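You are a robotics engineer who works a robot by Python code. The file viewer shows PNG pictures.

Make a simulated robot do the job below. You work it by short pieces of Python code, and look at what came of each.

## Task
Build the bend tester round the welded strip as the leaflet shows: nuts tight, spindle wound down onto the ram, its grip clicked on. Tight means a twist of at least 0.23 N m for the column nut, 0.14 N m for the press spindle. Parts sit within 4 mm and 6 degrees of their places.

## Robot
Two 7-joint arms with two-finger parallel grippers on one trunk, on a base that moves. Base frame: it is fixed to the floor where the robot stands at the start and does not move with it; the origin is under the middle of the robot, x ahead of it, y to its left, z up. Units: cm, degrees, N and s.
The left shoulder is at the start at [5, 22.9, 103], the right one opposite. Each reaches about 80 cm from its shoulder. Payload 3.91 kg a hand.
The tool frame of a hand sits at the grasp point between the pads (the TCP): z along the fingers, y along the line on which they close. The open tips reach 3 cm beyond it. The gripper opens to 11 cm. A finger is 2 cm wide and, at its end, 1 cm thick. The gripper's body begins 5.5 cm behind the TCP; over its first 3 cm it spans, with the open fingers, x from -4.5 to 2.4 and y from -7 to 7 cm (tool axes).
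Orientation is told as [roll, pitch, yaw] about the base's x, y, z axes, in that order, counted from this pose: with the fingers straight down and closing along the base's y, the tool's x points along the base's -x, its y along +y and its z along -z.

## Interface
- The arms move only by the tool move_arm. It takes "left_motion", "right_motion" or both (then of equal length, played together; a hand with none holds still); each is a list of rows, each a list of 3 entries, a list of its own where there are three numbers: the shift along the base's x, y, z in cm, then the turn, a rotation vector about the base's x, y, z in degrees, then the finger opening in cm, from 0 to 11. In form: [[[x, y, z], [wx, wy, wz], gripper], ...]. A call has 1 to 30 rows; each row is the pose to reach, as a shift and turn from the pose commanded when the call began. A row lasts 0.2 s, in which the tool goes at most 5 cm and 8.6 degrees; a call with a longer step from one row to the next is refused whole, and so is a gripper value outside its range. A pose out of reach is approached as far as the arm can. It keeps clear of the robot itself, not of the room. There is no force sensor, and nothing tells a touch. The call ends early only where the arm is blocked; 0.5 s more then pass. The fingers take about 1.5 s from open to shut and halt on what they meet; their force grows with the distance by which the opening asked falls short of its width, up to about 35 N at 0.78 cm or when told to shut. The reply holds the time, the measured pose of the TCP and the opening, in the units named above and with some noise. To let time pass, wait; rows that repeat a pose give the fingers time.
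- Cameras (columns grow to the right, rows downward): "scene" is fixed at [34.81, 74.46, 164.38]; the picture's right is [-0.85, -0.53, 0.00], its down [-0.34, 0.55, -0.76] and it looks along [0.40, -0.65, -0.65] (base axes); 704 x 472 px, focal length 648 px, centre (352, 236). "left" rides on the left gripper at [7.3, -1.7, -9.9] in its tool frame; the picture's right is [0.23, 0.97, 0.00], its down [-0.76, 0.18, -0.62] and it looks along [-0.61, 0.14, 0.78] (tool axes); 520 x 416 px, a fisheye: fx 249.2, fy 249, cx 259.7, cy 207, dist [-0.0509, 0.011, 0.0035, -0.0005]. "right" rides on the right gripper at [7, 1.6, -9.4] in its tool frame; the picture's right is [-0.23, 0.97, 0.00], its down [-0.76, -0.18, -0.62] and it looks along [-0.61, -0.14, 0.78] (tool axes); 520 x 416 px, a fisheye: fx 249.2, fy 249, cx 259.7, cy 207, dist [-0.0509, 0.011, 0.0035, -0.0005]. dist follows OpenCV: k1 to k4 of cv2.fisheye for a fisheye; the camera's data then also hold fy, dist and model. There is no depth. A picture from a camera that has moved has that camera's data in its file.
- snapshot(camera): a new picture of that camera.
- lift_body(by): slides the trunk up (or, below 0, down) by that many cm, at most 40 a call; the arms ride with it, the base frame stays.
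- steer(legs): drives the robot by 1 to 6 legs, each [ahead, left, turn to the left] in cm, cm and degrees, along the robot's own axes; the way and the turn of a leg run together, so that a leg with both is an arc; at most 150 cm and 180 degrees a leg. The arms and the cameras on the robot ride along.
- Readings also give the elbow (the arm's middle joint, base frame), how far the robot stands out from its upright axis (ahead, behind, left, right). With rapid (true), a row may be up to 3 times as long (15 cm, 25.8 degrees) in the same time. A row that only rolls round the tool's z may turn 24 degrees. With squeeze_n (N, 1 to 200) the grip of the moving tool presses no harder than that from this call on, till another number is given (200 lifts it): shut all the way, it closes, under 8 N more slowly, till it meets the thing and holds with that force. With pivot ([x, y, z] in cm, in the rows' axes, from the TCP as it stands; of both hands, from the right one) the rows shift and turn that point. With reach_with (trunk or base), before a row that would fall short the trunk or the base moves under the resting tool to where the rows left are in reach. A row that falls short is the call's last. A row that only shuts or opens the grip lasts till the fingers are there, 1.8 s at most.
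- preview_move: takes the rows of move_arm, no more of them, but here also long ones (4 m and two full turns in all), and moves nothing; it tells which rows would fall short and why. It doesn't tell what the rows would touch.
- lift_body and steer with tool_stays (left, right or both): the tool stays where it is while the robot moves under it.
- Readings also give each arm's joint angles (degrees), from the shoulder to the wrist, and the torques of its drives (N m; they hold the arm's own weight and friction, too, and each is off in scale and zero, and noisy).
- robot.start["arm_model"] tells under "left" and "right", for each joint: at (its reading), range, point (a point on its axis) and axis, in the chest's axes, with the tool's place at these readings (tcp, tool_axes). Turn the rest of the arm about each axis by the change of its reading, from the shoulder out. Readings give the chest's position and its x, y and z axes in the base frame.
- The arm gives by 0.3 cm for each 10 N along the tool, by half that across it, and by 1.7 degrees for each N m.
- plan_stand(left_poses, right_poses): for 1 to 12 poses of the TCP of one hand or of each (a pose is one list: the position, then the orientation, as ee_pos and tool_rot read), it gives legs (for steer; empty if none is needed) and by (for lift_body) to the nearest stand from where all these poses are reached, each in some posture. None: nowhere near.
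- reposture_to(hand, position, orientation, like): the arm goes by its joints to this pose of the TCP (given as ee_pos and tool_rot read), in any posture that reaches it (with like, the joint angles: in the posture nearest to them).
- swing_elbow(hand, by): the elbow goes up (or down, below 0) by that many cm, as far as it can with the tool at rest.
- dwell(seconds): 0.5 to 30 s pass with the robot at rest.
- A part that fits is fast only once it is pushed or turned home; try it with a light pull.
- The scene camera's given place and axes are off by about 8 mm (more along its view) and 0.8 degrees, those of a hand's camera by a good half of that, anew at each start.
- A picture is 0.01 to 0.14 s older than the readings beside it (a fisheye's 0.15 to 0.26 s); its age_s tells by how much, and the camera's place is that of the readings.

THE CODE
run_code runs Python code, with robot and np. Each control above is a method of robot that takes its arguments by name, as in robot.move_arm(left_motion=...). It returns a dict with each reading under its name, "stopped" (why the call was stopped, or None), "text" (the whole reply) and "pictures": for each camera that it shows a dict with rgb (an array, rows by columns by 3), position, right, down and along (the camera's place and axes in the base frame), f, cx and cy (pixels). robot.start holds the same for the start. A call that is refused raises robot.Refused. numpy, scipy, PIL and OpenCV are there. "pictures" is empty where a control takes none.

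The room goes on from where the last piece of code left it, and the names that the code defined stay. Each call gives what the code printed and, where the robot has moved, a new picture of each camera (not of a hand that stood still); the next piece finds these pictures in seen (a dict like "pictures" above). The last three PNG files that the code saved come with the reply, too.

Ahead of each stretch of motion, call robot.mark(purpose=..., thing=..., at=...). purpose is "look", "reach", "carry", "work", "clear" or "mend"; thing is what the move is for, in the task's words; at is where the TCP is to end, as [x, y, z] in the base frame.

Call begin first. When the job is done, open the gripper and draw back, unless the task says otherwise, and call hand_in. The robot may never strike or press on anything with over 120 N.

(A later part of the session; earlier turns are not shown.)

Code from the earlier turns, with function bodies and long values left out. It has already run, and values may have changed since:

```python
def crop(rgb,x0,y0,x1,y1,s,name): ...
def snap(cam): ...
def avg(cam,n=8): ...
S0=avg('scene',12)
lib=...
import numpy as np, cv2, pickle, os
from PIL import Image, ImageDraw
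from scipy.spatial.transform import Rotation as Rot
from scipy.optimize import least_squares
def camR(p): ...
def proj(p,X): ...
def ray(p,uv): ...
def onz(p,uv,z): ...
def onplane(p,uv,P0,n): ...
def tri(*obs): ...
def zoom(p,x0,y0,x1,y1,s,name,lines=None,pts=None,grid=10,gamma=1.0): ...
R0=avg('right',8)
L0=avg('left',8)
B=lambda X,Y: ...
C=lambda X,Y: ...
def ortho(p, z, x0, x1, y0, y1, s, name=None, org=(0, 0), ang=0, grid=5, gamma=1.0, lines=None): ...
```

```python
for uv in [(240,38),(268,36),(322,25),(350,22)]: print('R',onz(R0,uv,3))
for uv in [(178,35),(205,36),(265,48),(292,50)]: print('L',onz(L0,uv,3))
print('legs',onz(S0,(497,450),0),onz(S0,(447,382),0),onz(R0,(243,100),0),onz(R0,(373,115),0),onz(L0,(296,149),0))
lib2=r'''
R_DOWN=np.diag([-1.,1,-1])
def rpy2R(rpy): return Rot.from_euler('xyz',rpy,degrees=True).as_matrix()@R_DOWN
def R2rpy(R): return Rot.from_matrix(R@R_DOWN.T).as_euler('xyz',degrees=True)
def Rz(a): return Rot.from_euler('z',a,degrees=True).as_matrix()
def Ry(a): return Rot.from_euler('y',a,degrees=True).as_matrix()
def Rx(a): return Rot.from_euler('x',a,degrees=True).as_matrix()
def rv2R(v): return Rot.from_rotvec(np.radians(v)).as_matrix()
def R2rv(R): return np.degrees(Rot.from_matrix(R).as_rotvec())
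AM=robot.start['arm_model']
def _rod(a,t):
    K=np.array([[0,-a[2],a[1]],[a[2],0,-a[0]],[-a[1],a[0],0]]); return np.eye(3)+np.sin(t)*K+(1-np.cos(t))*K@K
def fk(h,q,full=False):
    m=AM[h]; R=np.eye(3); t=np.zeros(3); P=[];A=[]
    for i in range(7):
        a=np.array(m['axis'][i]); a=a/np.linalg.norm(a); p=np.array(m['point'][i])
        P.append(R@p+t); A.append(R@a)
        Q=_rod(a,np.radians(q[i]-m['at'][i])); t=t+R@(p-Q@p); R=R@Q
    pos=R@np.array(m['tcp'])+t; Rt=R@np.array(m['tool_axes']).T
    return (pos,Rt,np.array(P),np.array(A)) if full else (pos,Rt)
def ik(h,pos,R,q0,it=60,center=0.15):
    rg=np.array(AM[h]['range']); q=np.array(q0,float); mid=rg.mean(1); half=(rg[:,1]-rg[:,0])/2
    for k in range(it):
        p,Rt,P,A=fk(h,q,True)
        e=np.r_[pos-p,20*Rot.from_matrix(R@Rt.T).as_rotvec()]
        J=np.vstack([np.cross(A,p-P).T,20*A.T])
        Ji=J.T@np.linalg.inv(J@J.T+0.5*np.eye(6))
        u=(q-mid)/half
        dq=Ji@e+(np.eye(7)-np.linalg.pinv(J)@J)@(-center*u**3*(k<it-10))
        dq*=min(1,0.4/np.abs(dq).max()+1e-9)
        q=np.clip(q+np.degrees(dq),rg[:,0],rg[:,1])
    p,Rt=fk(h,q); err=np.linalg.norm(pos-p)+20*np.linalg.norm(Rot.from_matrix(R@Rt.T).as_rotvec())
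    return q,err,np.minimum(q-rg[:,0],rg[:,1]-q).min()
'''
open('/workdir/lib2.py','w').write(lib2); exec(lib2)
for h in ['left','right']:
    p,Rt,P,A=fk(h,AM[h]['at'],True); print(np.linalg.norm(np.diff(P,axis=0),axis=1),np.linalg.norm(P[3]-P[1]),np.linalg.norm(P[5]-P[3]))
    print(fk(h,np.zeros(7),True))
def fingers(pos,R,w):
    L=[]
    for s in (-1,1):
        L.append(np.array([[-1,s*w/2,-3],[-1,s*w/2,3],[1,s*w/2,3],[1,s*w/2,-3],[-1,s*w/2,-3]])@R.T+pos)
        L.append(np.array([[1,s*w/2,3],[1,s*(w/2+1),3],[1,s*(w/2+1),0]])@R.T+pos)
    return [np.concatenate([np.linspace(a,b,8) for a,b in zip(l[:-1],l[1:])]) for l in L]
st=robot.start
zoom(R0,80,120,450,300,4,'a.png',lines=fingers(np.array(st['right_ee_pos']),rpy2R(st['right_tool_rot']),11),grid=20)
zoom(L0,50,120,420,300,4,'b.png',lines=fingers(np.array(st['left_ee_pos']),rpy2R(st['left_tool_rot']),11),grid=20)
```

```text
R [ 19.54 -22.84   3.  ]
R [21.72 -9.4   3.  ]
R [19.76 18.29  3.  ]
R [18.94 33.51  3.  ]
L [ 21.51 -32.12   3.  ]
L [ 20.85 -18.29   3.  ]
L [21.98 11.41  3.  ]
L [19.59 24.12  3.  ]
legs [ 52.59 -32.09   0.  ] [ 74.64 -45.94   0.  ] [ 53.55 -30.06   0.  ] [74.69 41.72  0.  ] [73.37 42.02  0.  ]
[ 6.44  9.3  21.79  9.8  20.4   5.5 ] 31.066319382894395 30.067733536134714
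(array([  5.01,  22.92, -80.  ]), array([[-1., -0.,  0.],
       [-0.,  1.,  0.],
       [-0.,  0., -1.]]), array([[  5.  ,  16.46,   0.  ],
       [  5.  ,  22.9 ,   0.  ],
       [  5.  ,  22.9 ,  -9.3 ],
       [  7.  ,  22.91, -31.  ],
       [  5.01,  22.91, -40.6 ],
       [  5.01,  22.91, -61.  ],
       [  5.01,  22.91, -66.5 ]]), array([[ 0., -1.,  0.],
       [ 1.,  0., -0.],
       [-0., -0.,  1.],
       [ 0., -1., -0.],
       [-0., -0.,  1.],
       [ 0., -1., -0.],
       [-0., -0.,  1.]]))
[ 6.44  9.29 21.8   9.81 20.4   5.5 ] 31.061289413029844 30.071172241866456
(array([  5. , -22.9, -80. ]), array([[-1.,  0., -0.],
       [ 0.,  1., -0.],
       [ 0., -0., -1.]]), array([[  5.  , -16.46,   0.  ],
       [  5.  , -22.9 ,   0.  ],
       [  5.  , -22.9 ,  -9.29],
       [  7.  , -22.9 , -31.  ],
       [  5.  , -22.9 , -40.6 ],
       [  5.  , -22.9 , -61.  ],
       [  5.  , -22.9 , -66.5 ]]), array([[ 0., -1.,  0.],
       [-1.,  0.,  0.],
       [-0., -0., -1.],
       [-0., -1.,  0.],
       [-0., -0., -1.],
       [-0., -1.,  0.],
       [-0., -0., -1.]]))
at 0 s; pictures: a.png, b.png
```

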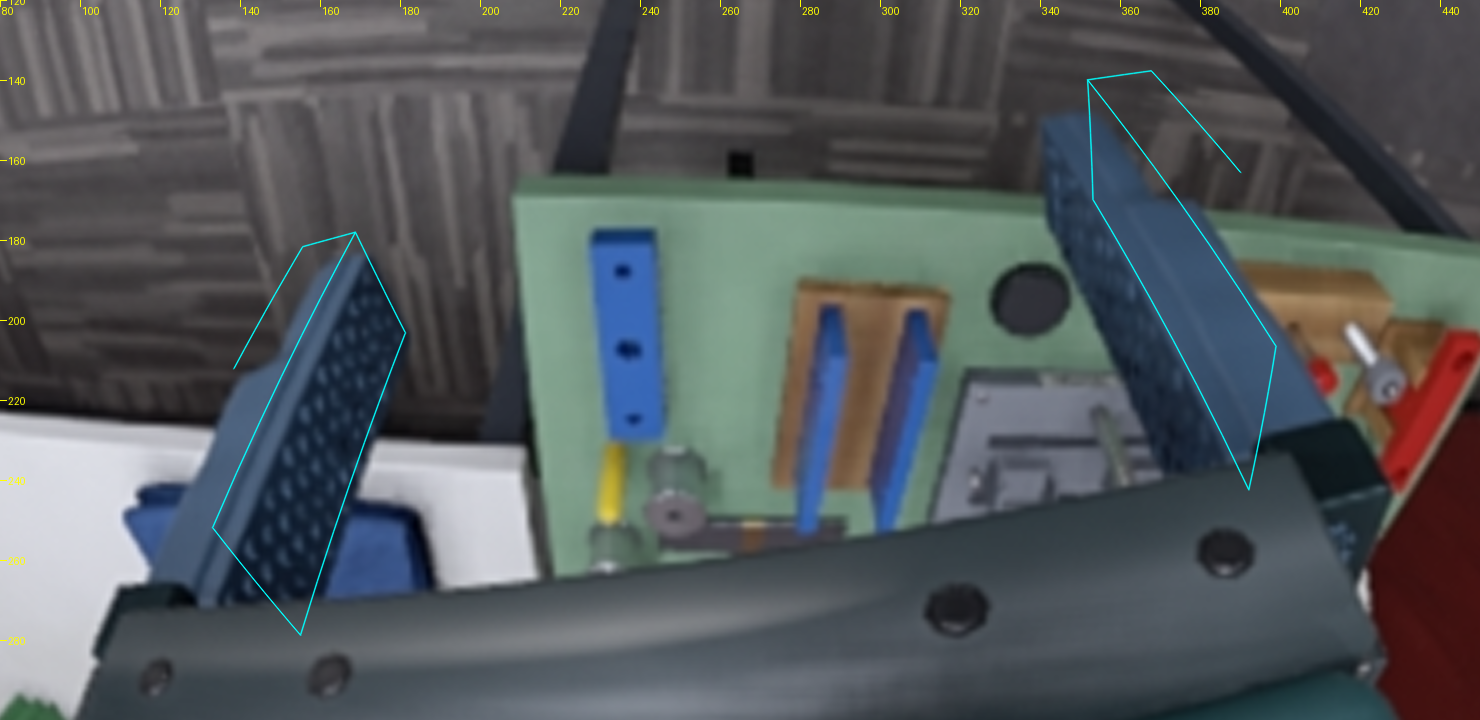

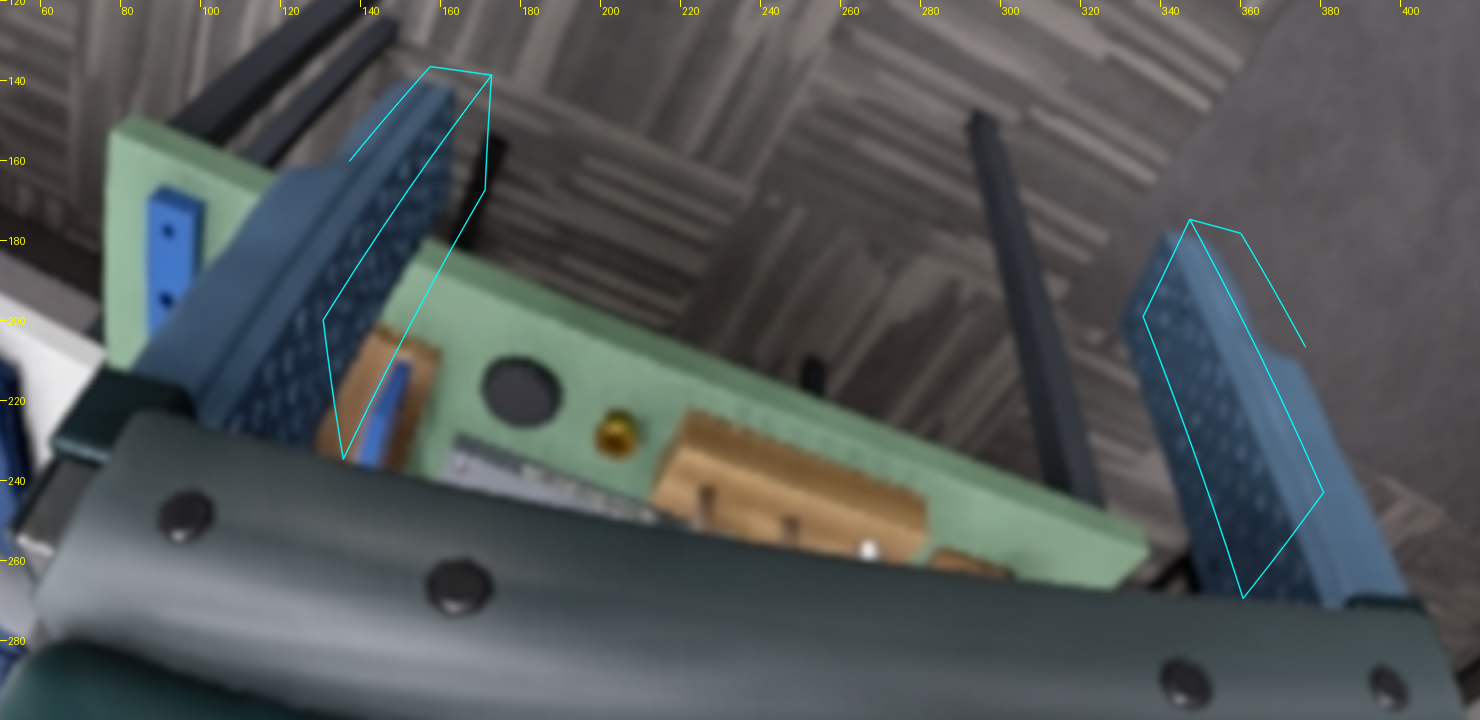

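```python
def toolR(tilt,az,roll):
    # fingers lean by tilt towards azimuth az; roll about the tool axis (0: camera under/behind)
    return Rz(az)@Ry(-tilt)@R_DOWN@Rz(roll)
print(toolR(45,0,0))
keys=[('right',(-7,-19,90),toolR(0,0,0)),('right',(3,-4,91),toolR(0,90,0)),('right',(-3,-4,91),toolR(0,-90,0)),
('right',(28.7,-37.4,88),toolR(55,-10,0)),('right',(28.7,-37.4,88),toolR(55,-10,180)),('right',(9,-33,86),toolR(65,0,180)),('right',(9,-24,85),toolR(0,90,0)),('right',(12,-7,86),toolR(0,0,0)),('right',(6,0,104),toolR(0,0,0)),('right',(-6,0,104),toolR(0,0,0)),('right',(0,0,110),toolR(0,0,0)),('right',(-14,-7,85),toolR(0,0,0)),
('left',(-15,5,93),toolR(45,0,180)),('left',(-15,-4.7,89),toolR(45,0,0)),('left',(-15,4.7,89),toolR(45,0,0)),('left',(-8,29,92),toolR(0,0,0)),('left',(12,5,85),toolR(0,0,0)),('left',(0,0,112),toolR(0,0,0)),('left',(6,0,104),toolR(0,0,0)),('left',(-6,0,104),toolR(0,0,0))]
for D in (42,46):
  for lift in (0,10,18):
    out=[]
    for h,p,R in keys:
        pc=np.array(p,float)+[D,2,-103-lift]
        best=None
        for q0 in (AM[h]['at'],[60,40,-40,80,0,60,0],[30,30,0,90,0,-40,0]):
            q,e,m=ik(h,pc,R,q0,it=40)
            sc=m if e<0.3 else -e
            if best is None or sc>best: best=sc
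        out.append(int(best))
    print(D,lift,out)
a=[snap('left')['position'] for i in range(4)]; print(np.array(a))
r=robot.snapshot(camera='left'); print(r.keys())
```

```text
[[-0.71  0.    0.71]
 [ 0.    1.    0.  ]
 [-0.71  0.   -0.71]]
42 0 [17, 17, 34, 49, 44, 17, 29, 28, 14, 20, 11, 13, -7, 8, -7, 12, 28, 7, 14, 18]
42 10 [17, 21, 38, 43, 54, 27, 35, 36, 24, 29, 21, 16, -5, 10, -2, 15, 36, 18, 23, 27]
42 18 [21, 22, 37, 40, 53, 38, 37, 33, 30, 35, 28, 23, 1, 19, 6, 19, 36, 25, 29, 32]
46 0 [24, 20, 32, 45, 37, 26, 30, 27, 12, 18, 9, 20, -3, 12, -3, 13, 27, 6, 12, 16]
46 10 [25, 20, 39, 40, 46, 35, 38, 30, 22, 28, 19, 23, -1, 10, 0, 24, 33, 16, 21, 25]
46 18 [29, 23, 37, 31, 31, 46, 44, 26, 27, 34, 27, 29, 4, 18, 10, 27, 29, 24, 28, 32]
[[ 19.65   8.56 127.64]
 [ 19.65   8.56 127.64]
 [ 19.65   8.56 127.64]
 [ 19.65   8.56 127.64]]
dict_keys(['stopped', 'text', 'taken', 'pictures'])
at 0 s; pictures: none, as the robot has not moved
```

```python
lib3=r'''
ST={}
def upd(r):
    for k,v in r.items():
        if k not in('pictures','arm_model'): ST[k]=v
    return r
def pose(h): return np.array(ST[h+'_ee_pos'],float),rpy2R(ST[h+'_tool_rot'])
def status(hs=('left','right')):
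    for h in hs:
        print(h,np.array(ST[h+'_ee_pos']),ST[h+'_tool_rot'],'w',ST[h+'_grip_width'],'q',ST[h+'_joint angles'],'tq',ST[h+'_joint torques'])
    print('t',ST['clock'],'stopped',ST['stopped'],'chest',ST['chest position'])
PIC={}
def take(name,cam,n=6):
    p=avg(cam,n); p['cam']=cam
    if cam!='scene': p['tcp'],p['Rt']=pose(cam); p['w']=ST[cam+'_grip_width']
    p['st']=dict(ST)
    PIC[name]=p; pickle.dump(p,open('/workdir/pic_%s.pkl'%name,'wb')); return p
'''
open('/workdir/lib3.py','w').write(lib3); exec(lib3)
upd(robot.start)
take('S0','scene',12); take('R0','right'); take('L0','left')
J0=np.array([79.5,0.6,0]); tgt=J0+Rz(-15)@np.array([-47,-2,0])
th=np.radians(-15); V=np.array([[np.sin(th)/th,-(1-np.cos(th))/th],[(1-np.cos(th))/th,np.sin(th)/th]])
leg=np.linalg.solve(V,tgt[:2]); print(tgt,leg)
robot.mark(purpose='reach',thing='the bend tester parts on the table',at=[60,-13,136.9])
upd(robot.lift_body(by=15))
r=upd(robot.steer(legs=[[float(leg[0]),float(leg[1]),-15.0]])); print(r['text'])
```

```text
[33.58 10.83  0.  ] [31.97 15.17]
clock: 5.0
left_ee_pos: [62.49, 14.31, 132.47]
left_tool_rot: [-0.1, -0.1, -14.7]
left_grip_width: 11.0
left_joint angles: [133.2, 30.1, -72.7, 100.6, -41.1, 115.1, -91.6]
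left_joint torques: [8.43, -0.96, 3.72, -3.76, 0.07, 0.01, -0.02]
left_elbow: [67.19, 40.4, 137.47]
right_ee_pos: [60.3, -12.07, 136.92]
right_tool_rot: [0.0, 0.0, -14.7]
right_grip_width: 11.01
right_joint angles: [152.6, 33.7, -100.9, 87.6, -37.1, 115.2, -118.7]
right_joint torques: [7.84, -1.08, 3.63, -4.17, 0.02, 0.03, 0.07]
right_elbow: [40.9, -30.39, 141.84]
trunk travel left (down, up): [-40.0, 10.3]
robot x, y, heading: [33.64, 11.2, -14.6]
stands out: [36.1, 29.5, 43.3, 45.2]
chest position: [33.99, 11.22, 117.92]
chest axes: [[0.9671, -0.2545, -0.0004], [0.2545, 0.9671, -0.0001], [0.0004, 0.0, 1.0]]
at 5 s; pictures: scene, right, left
```

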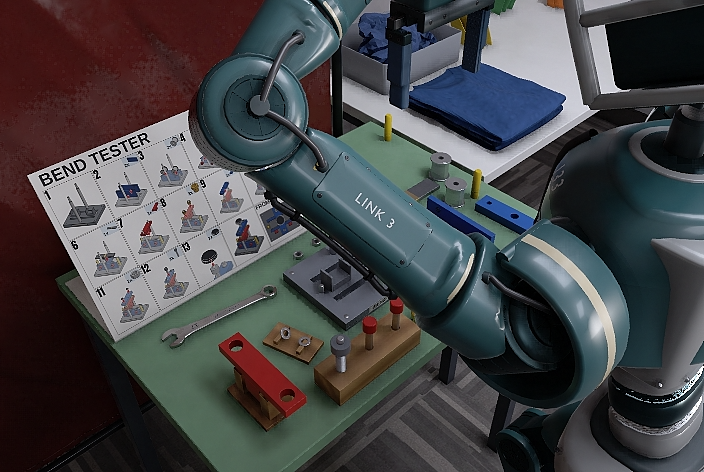

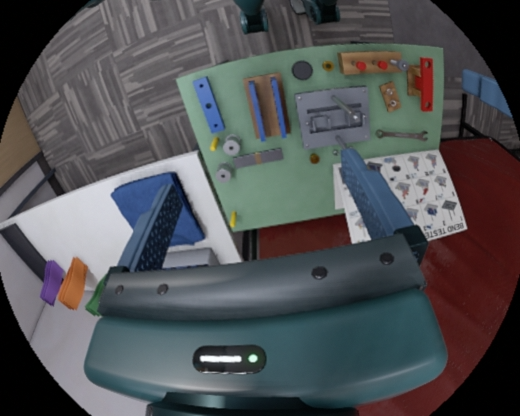

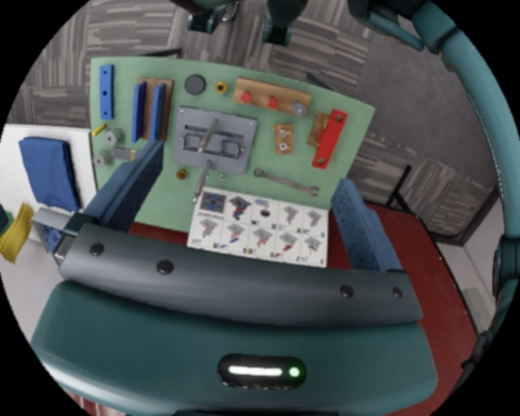

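```python
R1=take('R1','right',8); L1=take('L1','left',8); S1=take('S1','scene',4)
zoom(R1,170,35,450,245,5.5,'a.png'); zoom(L1,80,50,380,230,5.5,'b.png')
```

```text
at 5 s; pictures: a.png, b.png
```

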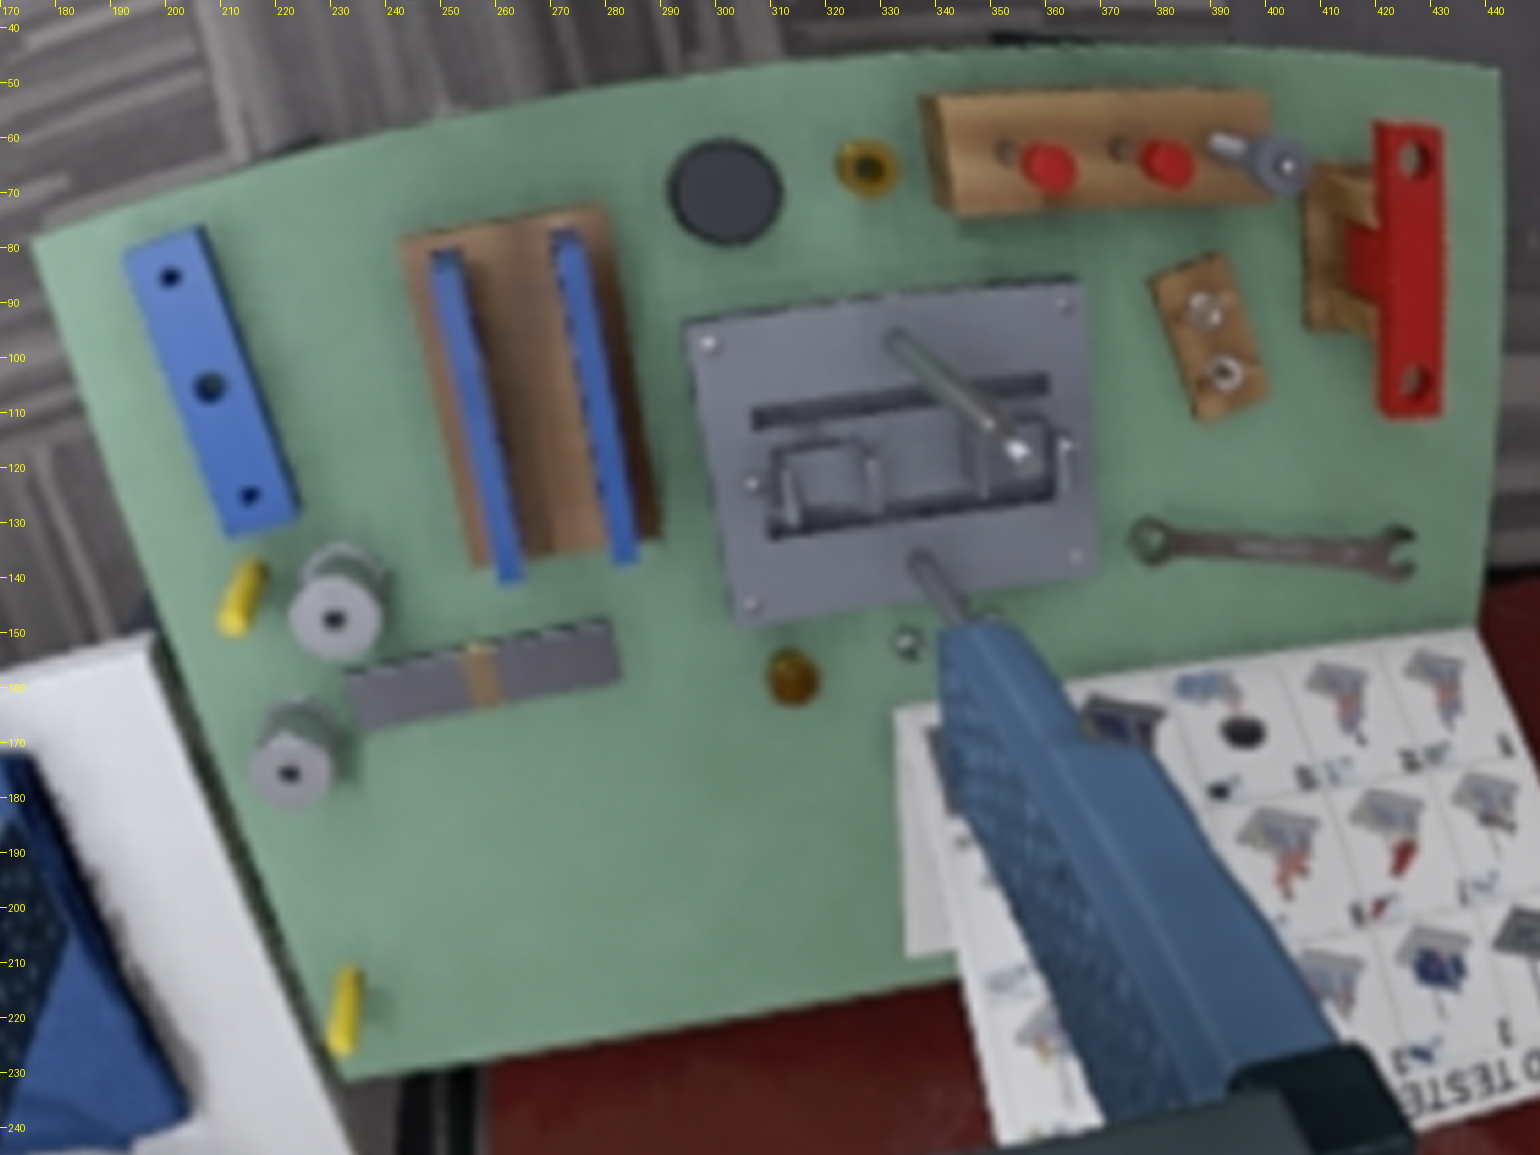

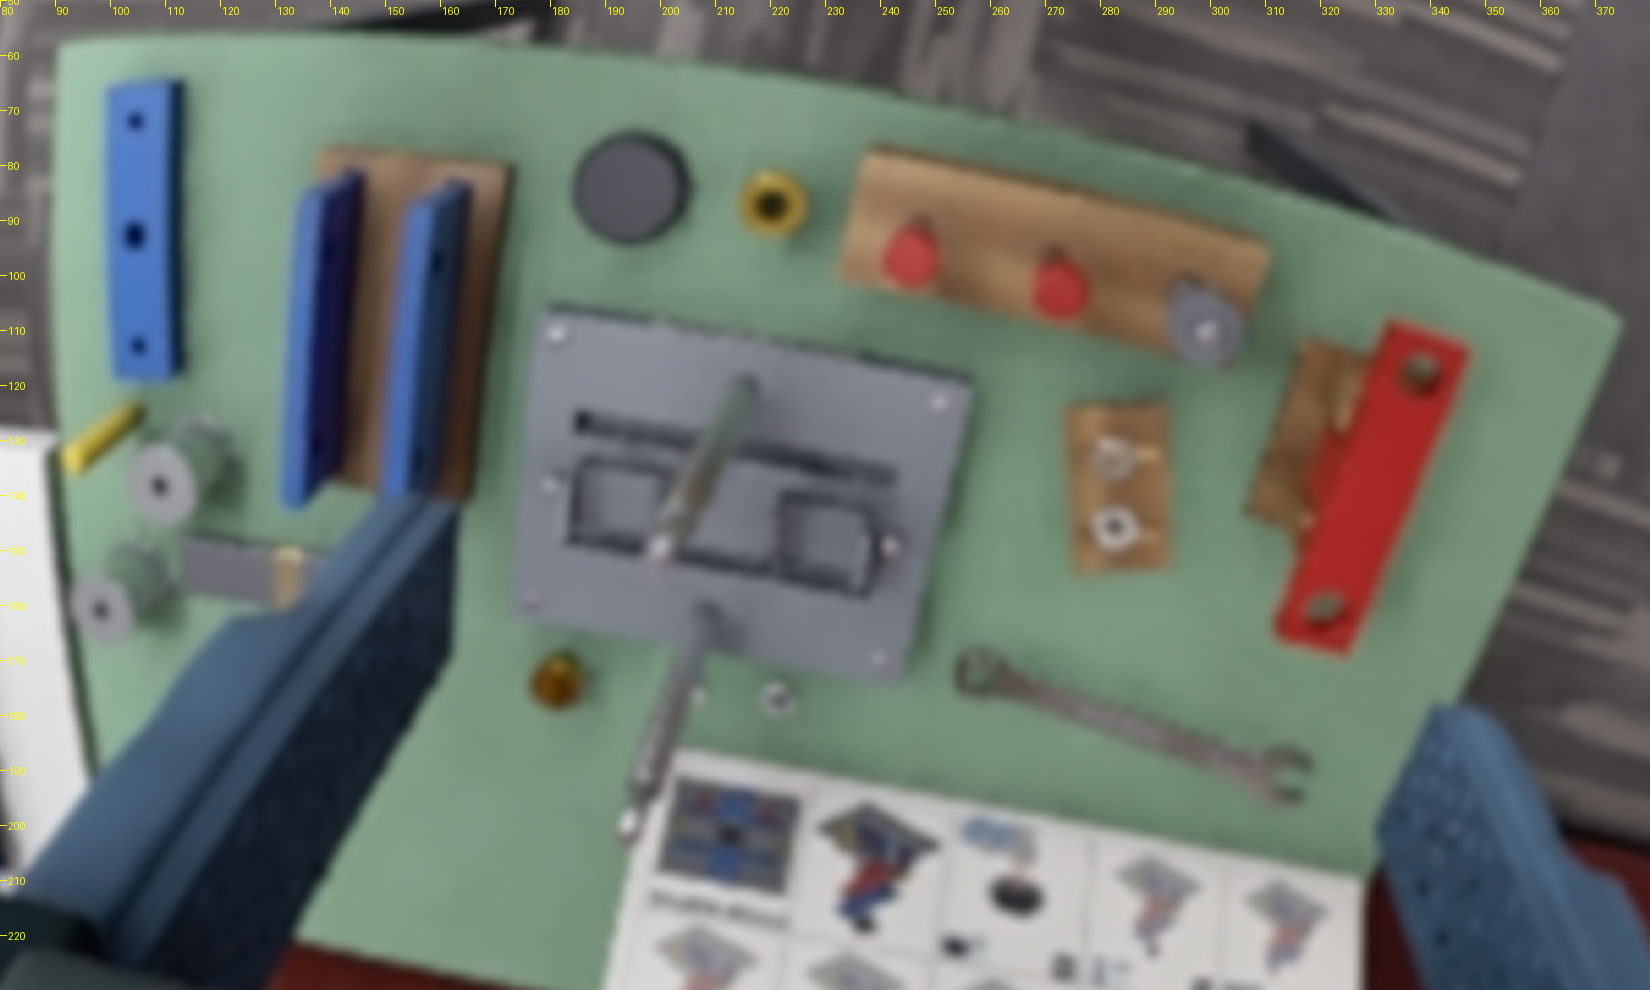

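```python
lib4=r'''
MOUNT={}
for h in ('left','right'):
    p=PIC[h[0].upper()+'0']
    MOUNT[h]=(p['Rt'].T@(p['position']-p['tcp']),p['Rt'].T@camR(p))
CAL={'left':np.zeros(6),'right':np.zeros(6),'scene':np.zeros(6)}
DP={}
def cor(p,cal=None,dp=None):
    """picture with the mount correction applied"""
    if isinstance(p,str):
        if dp is None: dp=DP.get(p)
        p=PIC[p]
    c=(cal or CAL)[p['cam']]; R=camR(p); q=dict(p)
    pos=p['position']+R@c[:3]; R2=R@rv2R(c[3:])
    if p['cam']!='scene':
        m,Rm=MOUNT[p['cam']]; Rt=R@Rm.T; tcp=p['position']-Rt@m
        if dp is not None:
            Q=rv2R(dp[3:]); pos=tcp+dp[:3]+Q@(pos-tcp); R2=Q@R2; Rt=Q@Rt; tcp=tcp+dp[:3]
        q['tcp']=tcp; q['Rt']=Rt
    q['position']=pos; q['right'],q['down'],q['along']=R2.T
    return q
def toolcam(p,cal=None):
    """the same picture, its camera given in the tool frame"""
    if isinstance(p,str): p=PIC[p]
    c=(cal or CAL)[p['cam']]; m,Rm=MOUNT[p['cam']]; q=dict(p)
    q['position']=m+Rm@c[:3]; q['right'],q['down'],q['along']=(Rm@rv2R(c[3:])).T
    return q
OBS={}
def addobs(pic,x0,y0,s,off=0,**kw):
    for n,(X,Y) in kw.items(): OBS.setdefault(n,{})[pic]=np.array([x0+X/s+off,y0+Y/s+off])
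'''
open('/workdir/lib4.py','w').write(lib4); exec(lib4)
print(MOUNT)
addobs('R1',170,35,5.5,tNR=(32,238),tFR=(345,1082),tNL=(1500,70),h1=(170,277),h2=(209,387),h3=(249,496),sNR=(709,343),sNL=(1065,304),sFR=(751,603),sFL=(1076,555),rA=(335,620),rB=(290,773),cap=(726,194),bF=(868,169),bB=(794,681),sp=(1288,165),p1=(1053,169),p2=(1171,165),ramN=(1416,160),ramF=(1415,381),nR=(907,643),wF=(1226,373),wN=(1205,310),lR=(895,711),lL=(1477,628))
addobs('L1',80,50,5.5,tNR=(60,43),tNL=(1622,320),h1=(135,121),h2=(134,235),h3=(138,345),sNR=(557,333),sNL=(940,402),sFR=(532,598),sFL=(880,658),rA=(160,486),rB=(101,610),cap=(630,189),bF=(772,205),bB=(557,686),sp=(1207,331),p1=(911,261),p2=(1061,294),ramN=(1420,374),ramF=(1326,609),nL=(778,699),wF=(1115,528),wN=(1112,457),lR=(675,748),lL=(1365,876))
addobs('S0',260,100,5,-.4,tNR=(1580,660),tFR=(552,107),h1=(1407,650),h2=(1273,580),h3=(1146,514),sNR=(802,824),sFR=(526,637),sFL=(159,863),sNL=(431,1081),rA=(980,417),rB=(906,288),cap=(915,968),bF=(799,1058),bB=(414,592),p1=(685,1010),p2=(549,1106),nR=(281,705),nL=(191,771))
addobs('S0',150,230,5,-.4,sp=(950,543),ramN=(687,825),ramF=(430,577),wF=(677,517),wN=(772,558))
addobs('S0',20,80,5,-.4,lR=(1440,745),lL=(480,1310))
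addobs('R0',0,0,1,tNR=(208,169),tNL=(462.5,186.5),h1=(235.5,187.5),h2=(237,207.3),h3=(238.3,224.6),sNR=(325.5,219.3),rA=(248.3,248.7),cap=(338,196),sp=(427.5,217.5),ramN=(446.5,209.5),ramF=(430,238.5))
addobs('L0',0,0,1,tNR=(77.5,153),tNL=(337,258),h1=(92,177.5),h2=(91.5,195),sNR=(165.5,236.5),cap=(180,219.5))
ims=[zoom(R0,140,170,200,230,10,None,gamma=.7),zoom(R0,325,135,385,195,10,None,gamma=.7),zoom(L0,120,130,180,190,10,None,gamma=.7),zoom(L0,315,165,375,225,10,None,gamma=.7)]
def tile(ims,n,name):
    w=max(i.size[0] for i in ims); h=max(i.size[1] for i in ims); m=(len(ims)+n-1)//n
    T=Image.new('RGB',(w*n,h*m))
    for k,i in enumerate(ims): T.paste(i,((k%n)*w,(k//n)*h))
    T.save(name)
tile(ims,2,'a.png')
```

```text
{'left': (array([  7.29,  -1.72, -10.08]), array([[ 0.23, -0.76, -0.61],
       [ 0.97,  0.18,  0.14],
       [-0.  , -0.62,  0.78]])), 'right': (array([ 7.09,  1.62, -9.34]), array([[-0.23, -0.76, -0.61],
       [ 0.97, -0.18, -0.14],
       [-0.  , -0.62,  0.78]]))}
at 5 s; pictures: a.png
```

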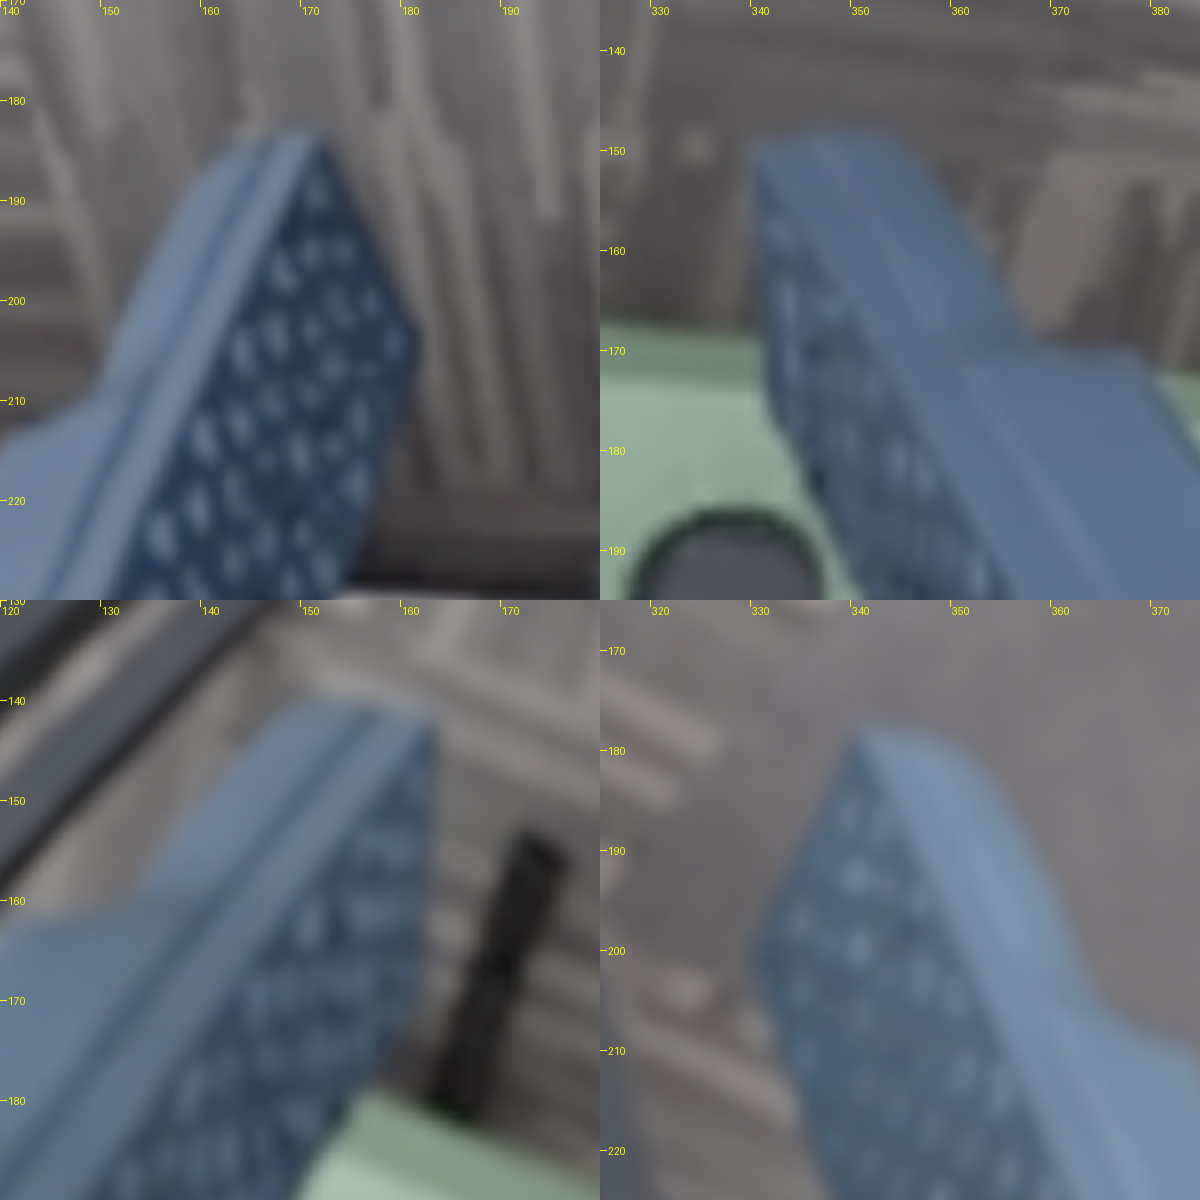

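```python
for n in ['L0','L1','R0','R1']:
    p=PIC[n]; print(n,p['Rt'].T@(p['position']-p['tcp']),R2rv(MOUNT[p['cam']][1].T@p['Rt'].T@camR(p)))
FOBS=[('R0',1,-1,(172.2,183.3)),('R0',-1,-1,(182.3,204)),('R0',1,1,(340.2,149.2)),('R0',-1,1,(341.7,175.5)),
('L0',1,-1,(163.7,141.7)),('L0',-1,-1,(162.3,169)),('L0',1,1,(341,177.3)),('L0',-1,1,(329.8,201.3))]
lib5=r'''
PT={}
FG=np.array([1.0,0.0,3.0])
def bundle(verbose=True,sp=0.06,sr=0.1):
    global FG
    from scipy.sparse import lil_matrix
    names=[n for n in OBS if len(OBS[n])>=2]
    pics=sorted({k for n in names for k in OBS[n]}); hp=[k for k in pics if PIC[k]['cam']!='scene']
    X0=np.array([tri(*[(cor(k),uv) for k,uv in OBS[n].items()])[0] for n in names])
    bypic={k:([i for i,n in enumerate(names) if k in OBS[n]]) for k in pics}
    uvs={k:np.array([OBS[names[i]][k] for i in bypic[k]]) for k in pics}
    def unpack(x):
        cal={'left':x[0:6],'right':x[6:12],'scene':x[12:18]}; fg=x[18:21]
        dp={k:x[21+6*i:27+6*i] for i,k in enumerate(hp)}; return cal,fg,dp,x[21+6*len(hp):].reshape(-1,3)
    def res(x,detail=False):
        cal,fg,dp,X=unpack(x); r=[]; D={}
        for k in pics:
            e=proj(cor(PIC[k],cal,dp.get(k)),X[bypic[k]])-uvs[k]; r.append(e.ravel()/0.4); D[k]=e
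        ef=[]
        for k,sx,sy,uv in FOBS:
            e=proj(toolcam(k,cal),[sx*fg[0],sy*(PIC[k]['w']/2+fg[1]),fg[2]])-uv; r.append(e/0.5); ef.append(e)
        for h in('left','right'): r.append(cal[h]/[.3,.3,.3,.35,.35,.35])
        r.append(cal['scene']/[.6,.6,1,.6,.6,.6]); r.append((fg-[1,0,3])/[.05,.03,.05])
        for k in hp: r.append(dp[k]/[sp,sp,sp,sr,sr,sr])
        if detail: return D,np.array(ef)
        return np.concatenate(r)
    x0=np.r_[CAL['left'],CAL['right'],CAL['scene'],FG,np.concatenate([DP.get(k,np.zeros(6)) for k in hp]),X0.ravel()]
    s=least_squares(res,x0,loss='soft_l1',f_scale=2,max_nfev=25)
    cal,FG,dp,X=unpack(s.x); CAL.update({k:v.copy() for k,v in cal.items()}); DP.update({k:v.copy() for k,v in dp.items()})
    for n,x in zip(names,X): PT[n]=x.copy()
    sd=np.sqrt(np.diag(np.linalg.inv(s.jac.T@s.jac)))
    if verbose:
        for i,h in enumerate(('left','right','scene')): print(h,CAL[h],'+-',sd[6*i:6*i+6])
        D,ef=res(s.x,True); print('fg',FG,'finger rms',np.sqrt((ef**2).mean()))
        for k in pics: print(k,'rms %.2f'%np.sqrt((D[k]**2).mean()),DP.get(k),[(names[i],np.round(e,1).tolist()) for i,e in zip(bypic[k],D[k]) if np.linalg.norm(e)>1.2])
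'''
open('/workdir/lib5.py','w').write(lib5); exec(lib5)
bundle()
JO=np.mean([PT[k] for k in('sNR','sNL','sFR','sFL')],0); d=PT['sNL']+PT['sFL']-PT['sNR']-PT['sFR']; JA=np.degrees(np.arctan2(d[1],d[0]))-90
print(JO,JA); JO[2]=0
W2J=lambda P:(np.asarray(P)-JO)@Rz(JA); J2W=lambda P:np.asarray(P,float)@Rz(JA).T+JO
for n in PT: print(n,W2J(PT[n]))
```

```text
L0 [  7.29  -1.72 -10.08] [-0. -0. -0.]
L1 [ 7.24 -1.75 -9.99] [-0.1   0.02  0.02]
R0 [ 7.09  1.62 -9.34] [ 0. -0.  0.]
R1 [ 6.99  1.42 -9.36] [ 0.04 -0.05 -0.09]
left [ 0.49 -0.13  0.21  0.16  0.05 -0.07] +- [0.06 0.06 0.09 0.18 0.19 0.11]
right [ 0.29 -0.18 -1.34 -0.    0.07 -0.38] +- [0.06 0.06 0.1  0.17 0.17 0.12]
scene [-1.11  0.4   0.47 -0.44 -0.16 -0.22] +- [0.35 0.42 0.36 0.23 0.2  0.18]
fg [0.95 0.   3.  ] finger rms 0.3228573604692129
L0 rms 0.24 [-0.01 -0.   -0.02  0.06  0.05 -0.04] []
L1 rms 0.41 [-0.02 -0.03  0.05 -0.09 -0.02  0.03] [('lR', [-2.4, -0.4])]
R0 rms 0.25 [ 0.01 -0.01 -0.01  0.02  0.01 -0.09] []
R1 rms 0.25 [ 0.02  0.03 -0.02 -0.01 -0.01  0.08] []
S0 rms 0.21 None []
[80.8   1.2  81.19] -14.944558643954224
tNR [-20.91 -40.91  79.31]
tFR [ 38.3  -40.93  78.93]
tNL [-21.03  40.83  79.43]
h1 [-16.86 -34.05  81.28]
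h2 [-10.65 -33.8   81.3 ]
h3 [ -4.42 -33.55  81.24]
sNR [-7.38 -9.29 81.33]
sNL [-7.29  9.33 81.18]
sFR [ 7.38 -9.37 81.14]
sFL [ 7.29  9.33 81.09]
rA [  2.39 -30.58  84.03]
rB [ 10.62 -35.42  84.16]
cap [-14.82  -7.12  80.62]
bF [-15.38  -0.25  81.65]
bB [12.16 -7.63 81.59]
sp [-15.86  18.34  89.95]
p1 [-15.84   6.39  89.2 ]
p2 [-15.86  12.37  89.27]
ramN [-16.11  28.81  86.42]
ramF [-3.63 28.81 86.28]
nR [12.14 -0.62 79.73]
wF [-2.79 19.08 80.7 ]
wN [-6.4  17.91 80.74]
lR [16.   -1.6  79.94]
lL [15.56 40.43 79.85]
nL [11.68  4.4  79.71]
at 5 s; pictures: none, as the robot has not moved
```

```python
lib4b=r'''
NOM={'left':np.array([7.28,-1.72,-9.95]),'right':np.array([7.02,1.56,-9.38])}
for h in NOM: MOUNT[h]=(NOM[h],MOUNT[h][1])
def rmean(A,B): return rv2R(R2rv(B@A.T)/2)@A
def cor(p,cal=None,dp=None):
    if isinstance(p,str):
        if dp is None: dp=DP.get(p)
        p=PIC[p]
    c=(cal or CAL)[p['cam']]; q=dict(p)
    if p['cam']=='scene':
        R=camR(p); pos=p['position']+R@c[:3]; R2=R@rv2R(c[3:])
    else:
        m,Rm=MOUNT[p['cam']]
        if 'tcp2' not in p:
            Rt=rmean(camR(p)@Rm.T,p['Rt']); p['Rt2']=Rt; p['tcp2']=(p['position']-Rt@m+p['tcp'])/2
        Rt=p['Rt2']; tcp=p['tcp2']
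        if dp is not None: Rt=rv2R(dp[3:])@Rt; tcp=tcp+dp[:3]
        pos=tcp+Rt@(m+Rm@c[:3]); R2=Rt@Rm@rv2R(c[3:]); q['tcp']=tcp; q['Rt']=Rt
    q['position']=pos; q['right'],q['down'],q['along']=R2.T
    return q
def jc(name):
    """corrected picture with its camera (and tcp) in the jig frame"""
    q=cor(name); Q=Rz(JA).T
    q['position']=Q@(q['position']-JO)
    for k in('right','down','along'): q[k]=Q@q[k]
    if 'tcp' in q: q['tcp']=Q@(q['tcp']-JO); q['Rt']=Q@q['Rt']
    return q
def W2J(P): return (np.asarray(P,float)-JO)@Rz(JA)
def J2W(P): return np.asarray(P,float)@Rz(JA).T+JO
def seg(a,b,n=12): return np.linspace(np.asarray(a,float),np.asarray(b,float),n)
def poly(P,n=8): P=np.asarray(P,float); return np.concatenate([seg(a,b,n) for a,b in zip(P[:-1],P[1:])])
def boxedges(c,size,R=None,cam=None,skip_bottom=False):
    R=np.eye(3) if R is None else R; c=np.asarray(c,float); h=np.asarray(size,float)/2; out=[]
    vis=lambda ax,s: cam is None or np.dot(cam-(c+R[:,ax]*s*h[ax]),R[:,ax]*s)>0
    for ax in range(3):
        a,b=[(1,2),(0,2),(0,1)][ax]
        for sa in(-1,1):
            for sb in(-1,1):
                if skip_bottom and b==2 and sb==-1: continue
                if vis(a,sa) or vis(b,sb):
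                    m=c+R[:,a]*sa*h[a]+R[:,b]*sb*h[b]; out.append(seg(m-R[:,ax]*h[ax],m+R[:,ax]*h[ax]))
    return out
def circ(c,r,axis=(0,0,1),n=37,a0=0,a1=360):
    z=np.asarray(axis,float); z=z/np.linalg.norm(z); x=np.array([1.,0,0]) if abs(z[0])<.9 else np.array([0,1.,0]); x=x-z*(x@z); x/=np.linalg.norm(x); y=np.cross(z,x)
    t=np.radians(np.linspace(a0,a1,n)); return np.asarray(c,float)+r*(np.cos(t)[:,None]*x+np.sin(t)[:,None]*y)
def cylsil(a,b,r,cam,n=12):
    a=np.asarray(a,float); b=np.asarray(b,float); z=(b-a)/np.linalg.norm(b-a); v=cam-a; v=v-z*(v@z); d=np.linalg.norm(v); v/=d; u=np.cross(z,v); c=min(r/d,1); s=np.sqrt(1-c*c)
    return [seg(a+r*(c*v+k*s*u),b+r*(c*v+k*s*u),n) for k in(-1,1)]
def cyl(a,b,r,cam):
    ax=np.asarray(b,float)-a; return cylsil(a,b,r,cam)+[circ(a,r,ax),circ(b,r,ax)]
def view(p,c,rad,size=600,lines=None,pts=None,gamma=.8,grid=None,name=None):
    """square zoom round the 3D point c, rad cm to each side"""
    uv=proj(p,np.asarray(c,float)); k=rad*p['f']/np.linalg.norm(np.asarray(c)-p['position']); k=int(np.ceil(k))
    x0=int(round(uv[0]))-k; y0=int(round(uv[1]))-k; s=size/(2*k)
    print('view origin',x0,y0,'scale %.3f'%s)
    return zoom(p,x0,y0,x0+2*k,y0+2*k,s,name,lines=lines,pts=pts,gamma=gamma,grid=grid or (10 if k<60 else 20))
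def tile(ims,n,name):
    w=max(i.size[0] for i in ims); h=max(i.size[1] for i in ims); m=(len(ims)+n-1)//n
    T=Image.new('RGB',(w*n,h*m))
    for k,i in enumerate(ims): T.paste(i,((k%n)*w,(k//n)*h))
    T.save(name)
'''
open('/workdir/lib4b.py','w').write(lib4b); exec(lib4b)
DP.clear(); bundle(sp=.045,sr=.07)
JO=np.mean([PT[k] for k in('sNR','sNL','sFR','sFL')],0); print(JO); JO=np.array([80.8,1.2,0]); JA=-15.0
s0,r1,l1,r0=[jc(k) for k in('S0','R1','L1','R0')]
b=lambda X,Y:(260+X/5-.4,100+Y/5-.4); rr=lambda X,Y:(170+X/5.5,35+Y/5.5); ll=lambda X,Y:(80+X/5.5,50+Y/5.5)
print('cheek1 far',tri((s0,b(749,538)),(r1,rr(626,565))))
print('cheek1 near',tri((s0,b(1067,748)),(r1,rr(568,243)),(l1,ll(421,205))))
print('cheek2 far',tri((s0,b(847,483)),(r1,rr(511,584)),(l1,ll(293,510))))
print('cheek2 near',tri((s0,b(1166,678)),(r1,rr(446,263)),(l1,ll(313,195))))
print('colN top',tri((s0,b(617,513)),(r1,rr(1024,457)),(l1,ll(658,553))))
print('colF top',tri((s0,b(357,350)),(l1,ll(627,833))))
for n,uv in dict(slotN_L=b(378,991),slotN_R=b(695,783),slotF_L=b(256,898),slotF_R=b(575,703),cN=b(603,935),cF=b(369,763),NR=b(845,826),FL=b(116,868),NL=b(432,1122),st=b(308,955)).items(): print(n,onz(s0,uv,81.05))
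for n,uv in dict(a=b(790,607),b=b(988,740)).items(): print(n,onplane(s0,uv,[0,-15.7,0],[0,1,0]))
```

```text
left [ 0.47 -0.06  0.12  0.16  0.12 -0.09] +- [0.06 0.06 0.09 0.17 0.18 0.11]
right [ 0.32 -0.28 -1.35 -0.04  0.11 -0.42] +- [0.05 0.06 0.1  0.15 0.16 0.11]
scene [-1.1   0.4   0.41 -0.45 -0.18 -0.27] +- [0.34 0.42 0.33 0.23 0.19 0.18]
fg [ 0.95 -0.    3.  ] finger rms 0.2987782169469087
L0 rms 0.24 [-0.01  0.   -0.02  0.04  0.05 -0.02] []
L1 rms 0.41 [-0.   -0.02  0.03 -0.06 -0.03  0.02] [('lR', [-2.4, -0.3])]
R0 rms 0.27 [ 0.01  0.01 -0.    0.04 -0.01 -0.06] []
R1 rms 0.25 [-0.    0.01 -0.01 -0.03  0.02  0.06] []
S0 rms 0.22 None []
[80.75  1.3  81.25]
cheek1 far (array([  1.64, -15.54,  86.17]), [0.1, 0.1])
cheek1 near (array([-14.41, -15.11,  86.12]), [0.2, 0.4, 0.3])
cheek2 far (array([  1.65, -21.16,  85.93]), [0.3, 0.0, 0.3])
cheek2 near (array([-14.61, -20.48,  86.38]), [0.1, 0.6, 0.5])
colN top (array([ -6.28,   0.09, 100.06]), [0.8, 0.1, 0.7])
colF top (array([ 6.28,  0.1 , 99.98]), [0.4, 0.3])
slotN_L [-2.86  7.8  81.05]
slotN_R [-2.96 -8.14 81.05]
slotF_L [ 3.6   7.94 81.05]
slotF_R [ 3.38 -8.04 81.05]
cN [-6.29  0.06 81.05]
cF [ 6.23  0.1  81.05]
NR [ -8.38 -10.52  81.05]
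FL [ 8.27 10.68 81.05]
NL [-8.63 10.52 81.05]
st [ 0.14  8.44 81.05]
a [ -0.58 -15.7   83.96]
b [-10.56 -15.7   83.61]
at 5 s; pictures: none, as the robot has not moved
```

```python
lib6=r'''
from scipy.ndimage import uniform_filter1d
def toolR(tilt,az,roll=0): return Rz(az)@Ry(-tilt)@R_DOWN@Rz(roll)
CAMR={}
def here(h):
    """best estimate of the TCP pose in the jig frame (reading and camera reading averaged)"""
    p,R=pose(h); c=CAMR.get(h)
    if c is not None and c[0]==ST['clock']:
        m,Rm=MOUNT[h]; R=rmean(c[2]@Rm.T,R); p=(c[1]-R@m+p)/2
    return W2J(p),Rz(JA).T@R
GRIP={'left':11.,'right':11.}
LOG=[]
def note_reply(r):
    upd(r)
    for h,p in r.get('pictures',{}).items():
        if h!='scene': CAMR[h]=(r['clock'],np.array(p['position']),camR(p))
    LOG.append({**{k:v for k,v in r.items() if k not in('pictures','text')},'cams':{h:c for h,c in CAMR.items() if c[0]==r['clock']}})
    return r
def dense(p0,R0,w0,wps,v,om,blend):
    P=[p0];Q=[Rot.from_matrix(R0).as_quat()];W=[w0]; p,R,w=p0,R0,w0
    for wp in wps:
        p1=p if wp[0] is None else np.asarray(wp[0],float); R1=R if wp[1] is None else wp[1]; w1=w if len(wp)<3 or wp[2] is None else wp[2]
        vv=wp[3] if len(wp)>3 else v
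        rv=R2rv(R1@R.T); n=max(1,int(np.ceil(20*max(np.linalg.norm(p1-p)/vv,np.linalg.norm(rv)/om))))
        for i in range(1,n+1):
            t=i/n; P.append(p+(p1-p)*t); q=Rot.from_matrix(rv2R(rv*t)@R).as_quat(); Q.append(q*np.sign(q@Q[-1])); W.append(w+(w1-w)*t)
        p,R,w=p1,R1,w1
    A=np.c_[P,Q,W]; k=int(blend*20)
    if k>1:
        A=np.vstack([np.repeat(A[:1],k//2+1,0),A,np.repeat(A[-1:],k//2+1,0)]); A=uniform_filter1d(A,k,axis=0,mode='nearest')
    return A
def mkrows(A,n,p0,R0):
    rows=[]; Q=Rz(JA)
    for t in np.linspace(0,len(A)-1,n+1)[1:]:
        i=min(int(t),len(A)-2); a=A[i]+(A[i+1]-A[i])*(t-i)
        rows.append([(Q@(a[:3]-p0)).tolist(),(Q@R2rv(Rot.from_quat(a[3:7]).as_matrix()@R0.T)).tolist(),float(np.clip(a[7],0,11))])
    return rows
CMD={}
def plan(left=None,right=None,v=4.0,om=8.0,blend=1.5,base='meas'):
    D={}
    for h,wps in(('left',left),('right',right)):
        if wps:
            p0,R0=here(h) if base=='meas' or h not in CMD else CMD[h]
            D[h]=(dense(p0,R0,GRIP[h],wps,v,om,blend),p0,R0)
    n=max(max(1,int(np.ceil((len(d[0])-1)/20-.15))) for d in D.values())
    return D,n
def go(left=None,right=None,v=4.0,om=8.0,blend=1.5,base='meas',dry=False,quiet=False,hold=0,**kw):
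    """waypoints (pos,R[,opening[,speed]]) in the jig frame. base='cmd': counted from the last commanded pose"""
    D,n=plan(left,right,v,om,blend,base)
    if dry:
        r=robot.preview_move(**{h+'_motion':mkrows(d[0],min(n,30),d[1],d[2]) for h,d in D.items()}); print(n,'rows:',r['text']); return r
    parts=int(np.ceil((n+hold)/30)); m=int(np.ceil(n/parts))
    for k in range(parts):
        args={}
        for h,(A,p0,R0) in D.items():
            i0=int(round((len(A)-1)*k/parts)); i1=int(round((len(A)-1)*(k+1)/parts)); B=A[i0:i1+1]
            rows=mkrows(B,m,B[0,:3],Rot.from_quat(B[0,3:7]).as_matrix())
            if k==parts-1: rows+=[rows[-1]]*hold
            args[h+'_motion']=rows; CMD[h]=(B[-1,:3].copy(),Rot.from_quat(B[-1,3:7]).as_matrix()); GRIP[h]=rows[-1][2]
        r=note_reply(robot.move_arm(**args,**kw))
        if r['stopped']: print('STOPPED',r['stopped']); break
    if not quiet: report(D.keys())
    return r
def report(hs):
    for h in hs:
        p,R=here(h); print(h,'at',p,'off cmd',p-CMD[h][0],'rot',R2rv(R@CMD[h][1].T),'w',ST[h+'_grip_width'],'q',ST[h+'_joint angles'],'tq',ST[h+'_joint torques'],'t',ST['clock'])
def grip(h,w,n=1,quiet=False,**kw):
    GRIP[h]=w; r=note_reply(robot.move_arm(**{h+'_motion':[[[0,0,0],[0,0,0],float(w)]]*n},**kw))
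    if r['stopped']: print('STOPPED',r['stopped'])
    if not quiet: report([h])
    return r
def mark(purpose,thing,at): robot.mark(purpose=purpose,thing=thing,at=[round(float(x),1) for x in J2W(at)])
'''
open('/workdir/lib6.py','w').write(lib6); exec(lib6)
print(here('left')[0],here('right')[0])
Rc=toolR(30,-1.5); tip=np.array([-9.2,-15.25,84.6]); G=tip-3*Rc[:,2]
wr=[(G+[-1,0,12],Rc,4.0),(G+[0,0,5.5],Rc,4.0,2.5)]
wl=[((-3,21,106),toolR(38,-75),11),((0,20,95),toolR(45,-90),11,3)]
go(left=wl,right=wr,dry=True)
```

```text
[-21.08   7.92 132.47] [-16.37 -18.12 136.92]
16 rows: left hand would fall short: row 9, 10, 11, 12, 13, 14, 15, 16 (row 9: joint 7 at its end (1 is at the shoulder); short by 1.8 cm and 4.0 degrees; another posture of the arm reaches the last pose; with reach_with the robot looks for a place from which the rows are in reach)
at 5 s; pictures: scene
```

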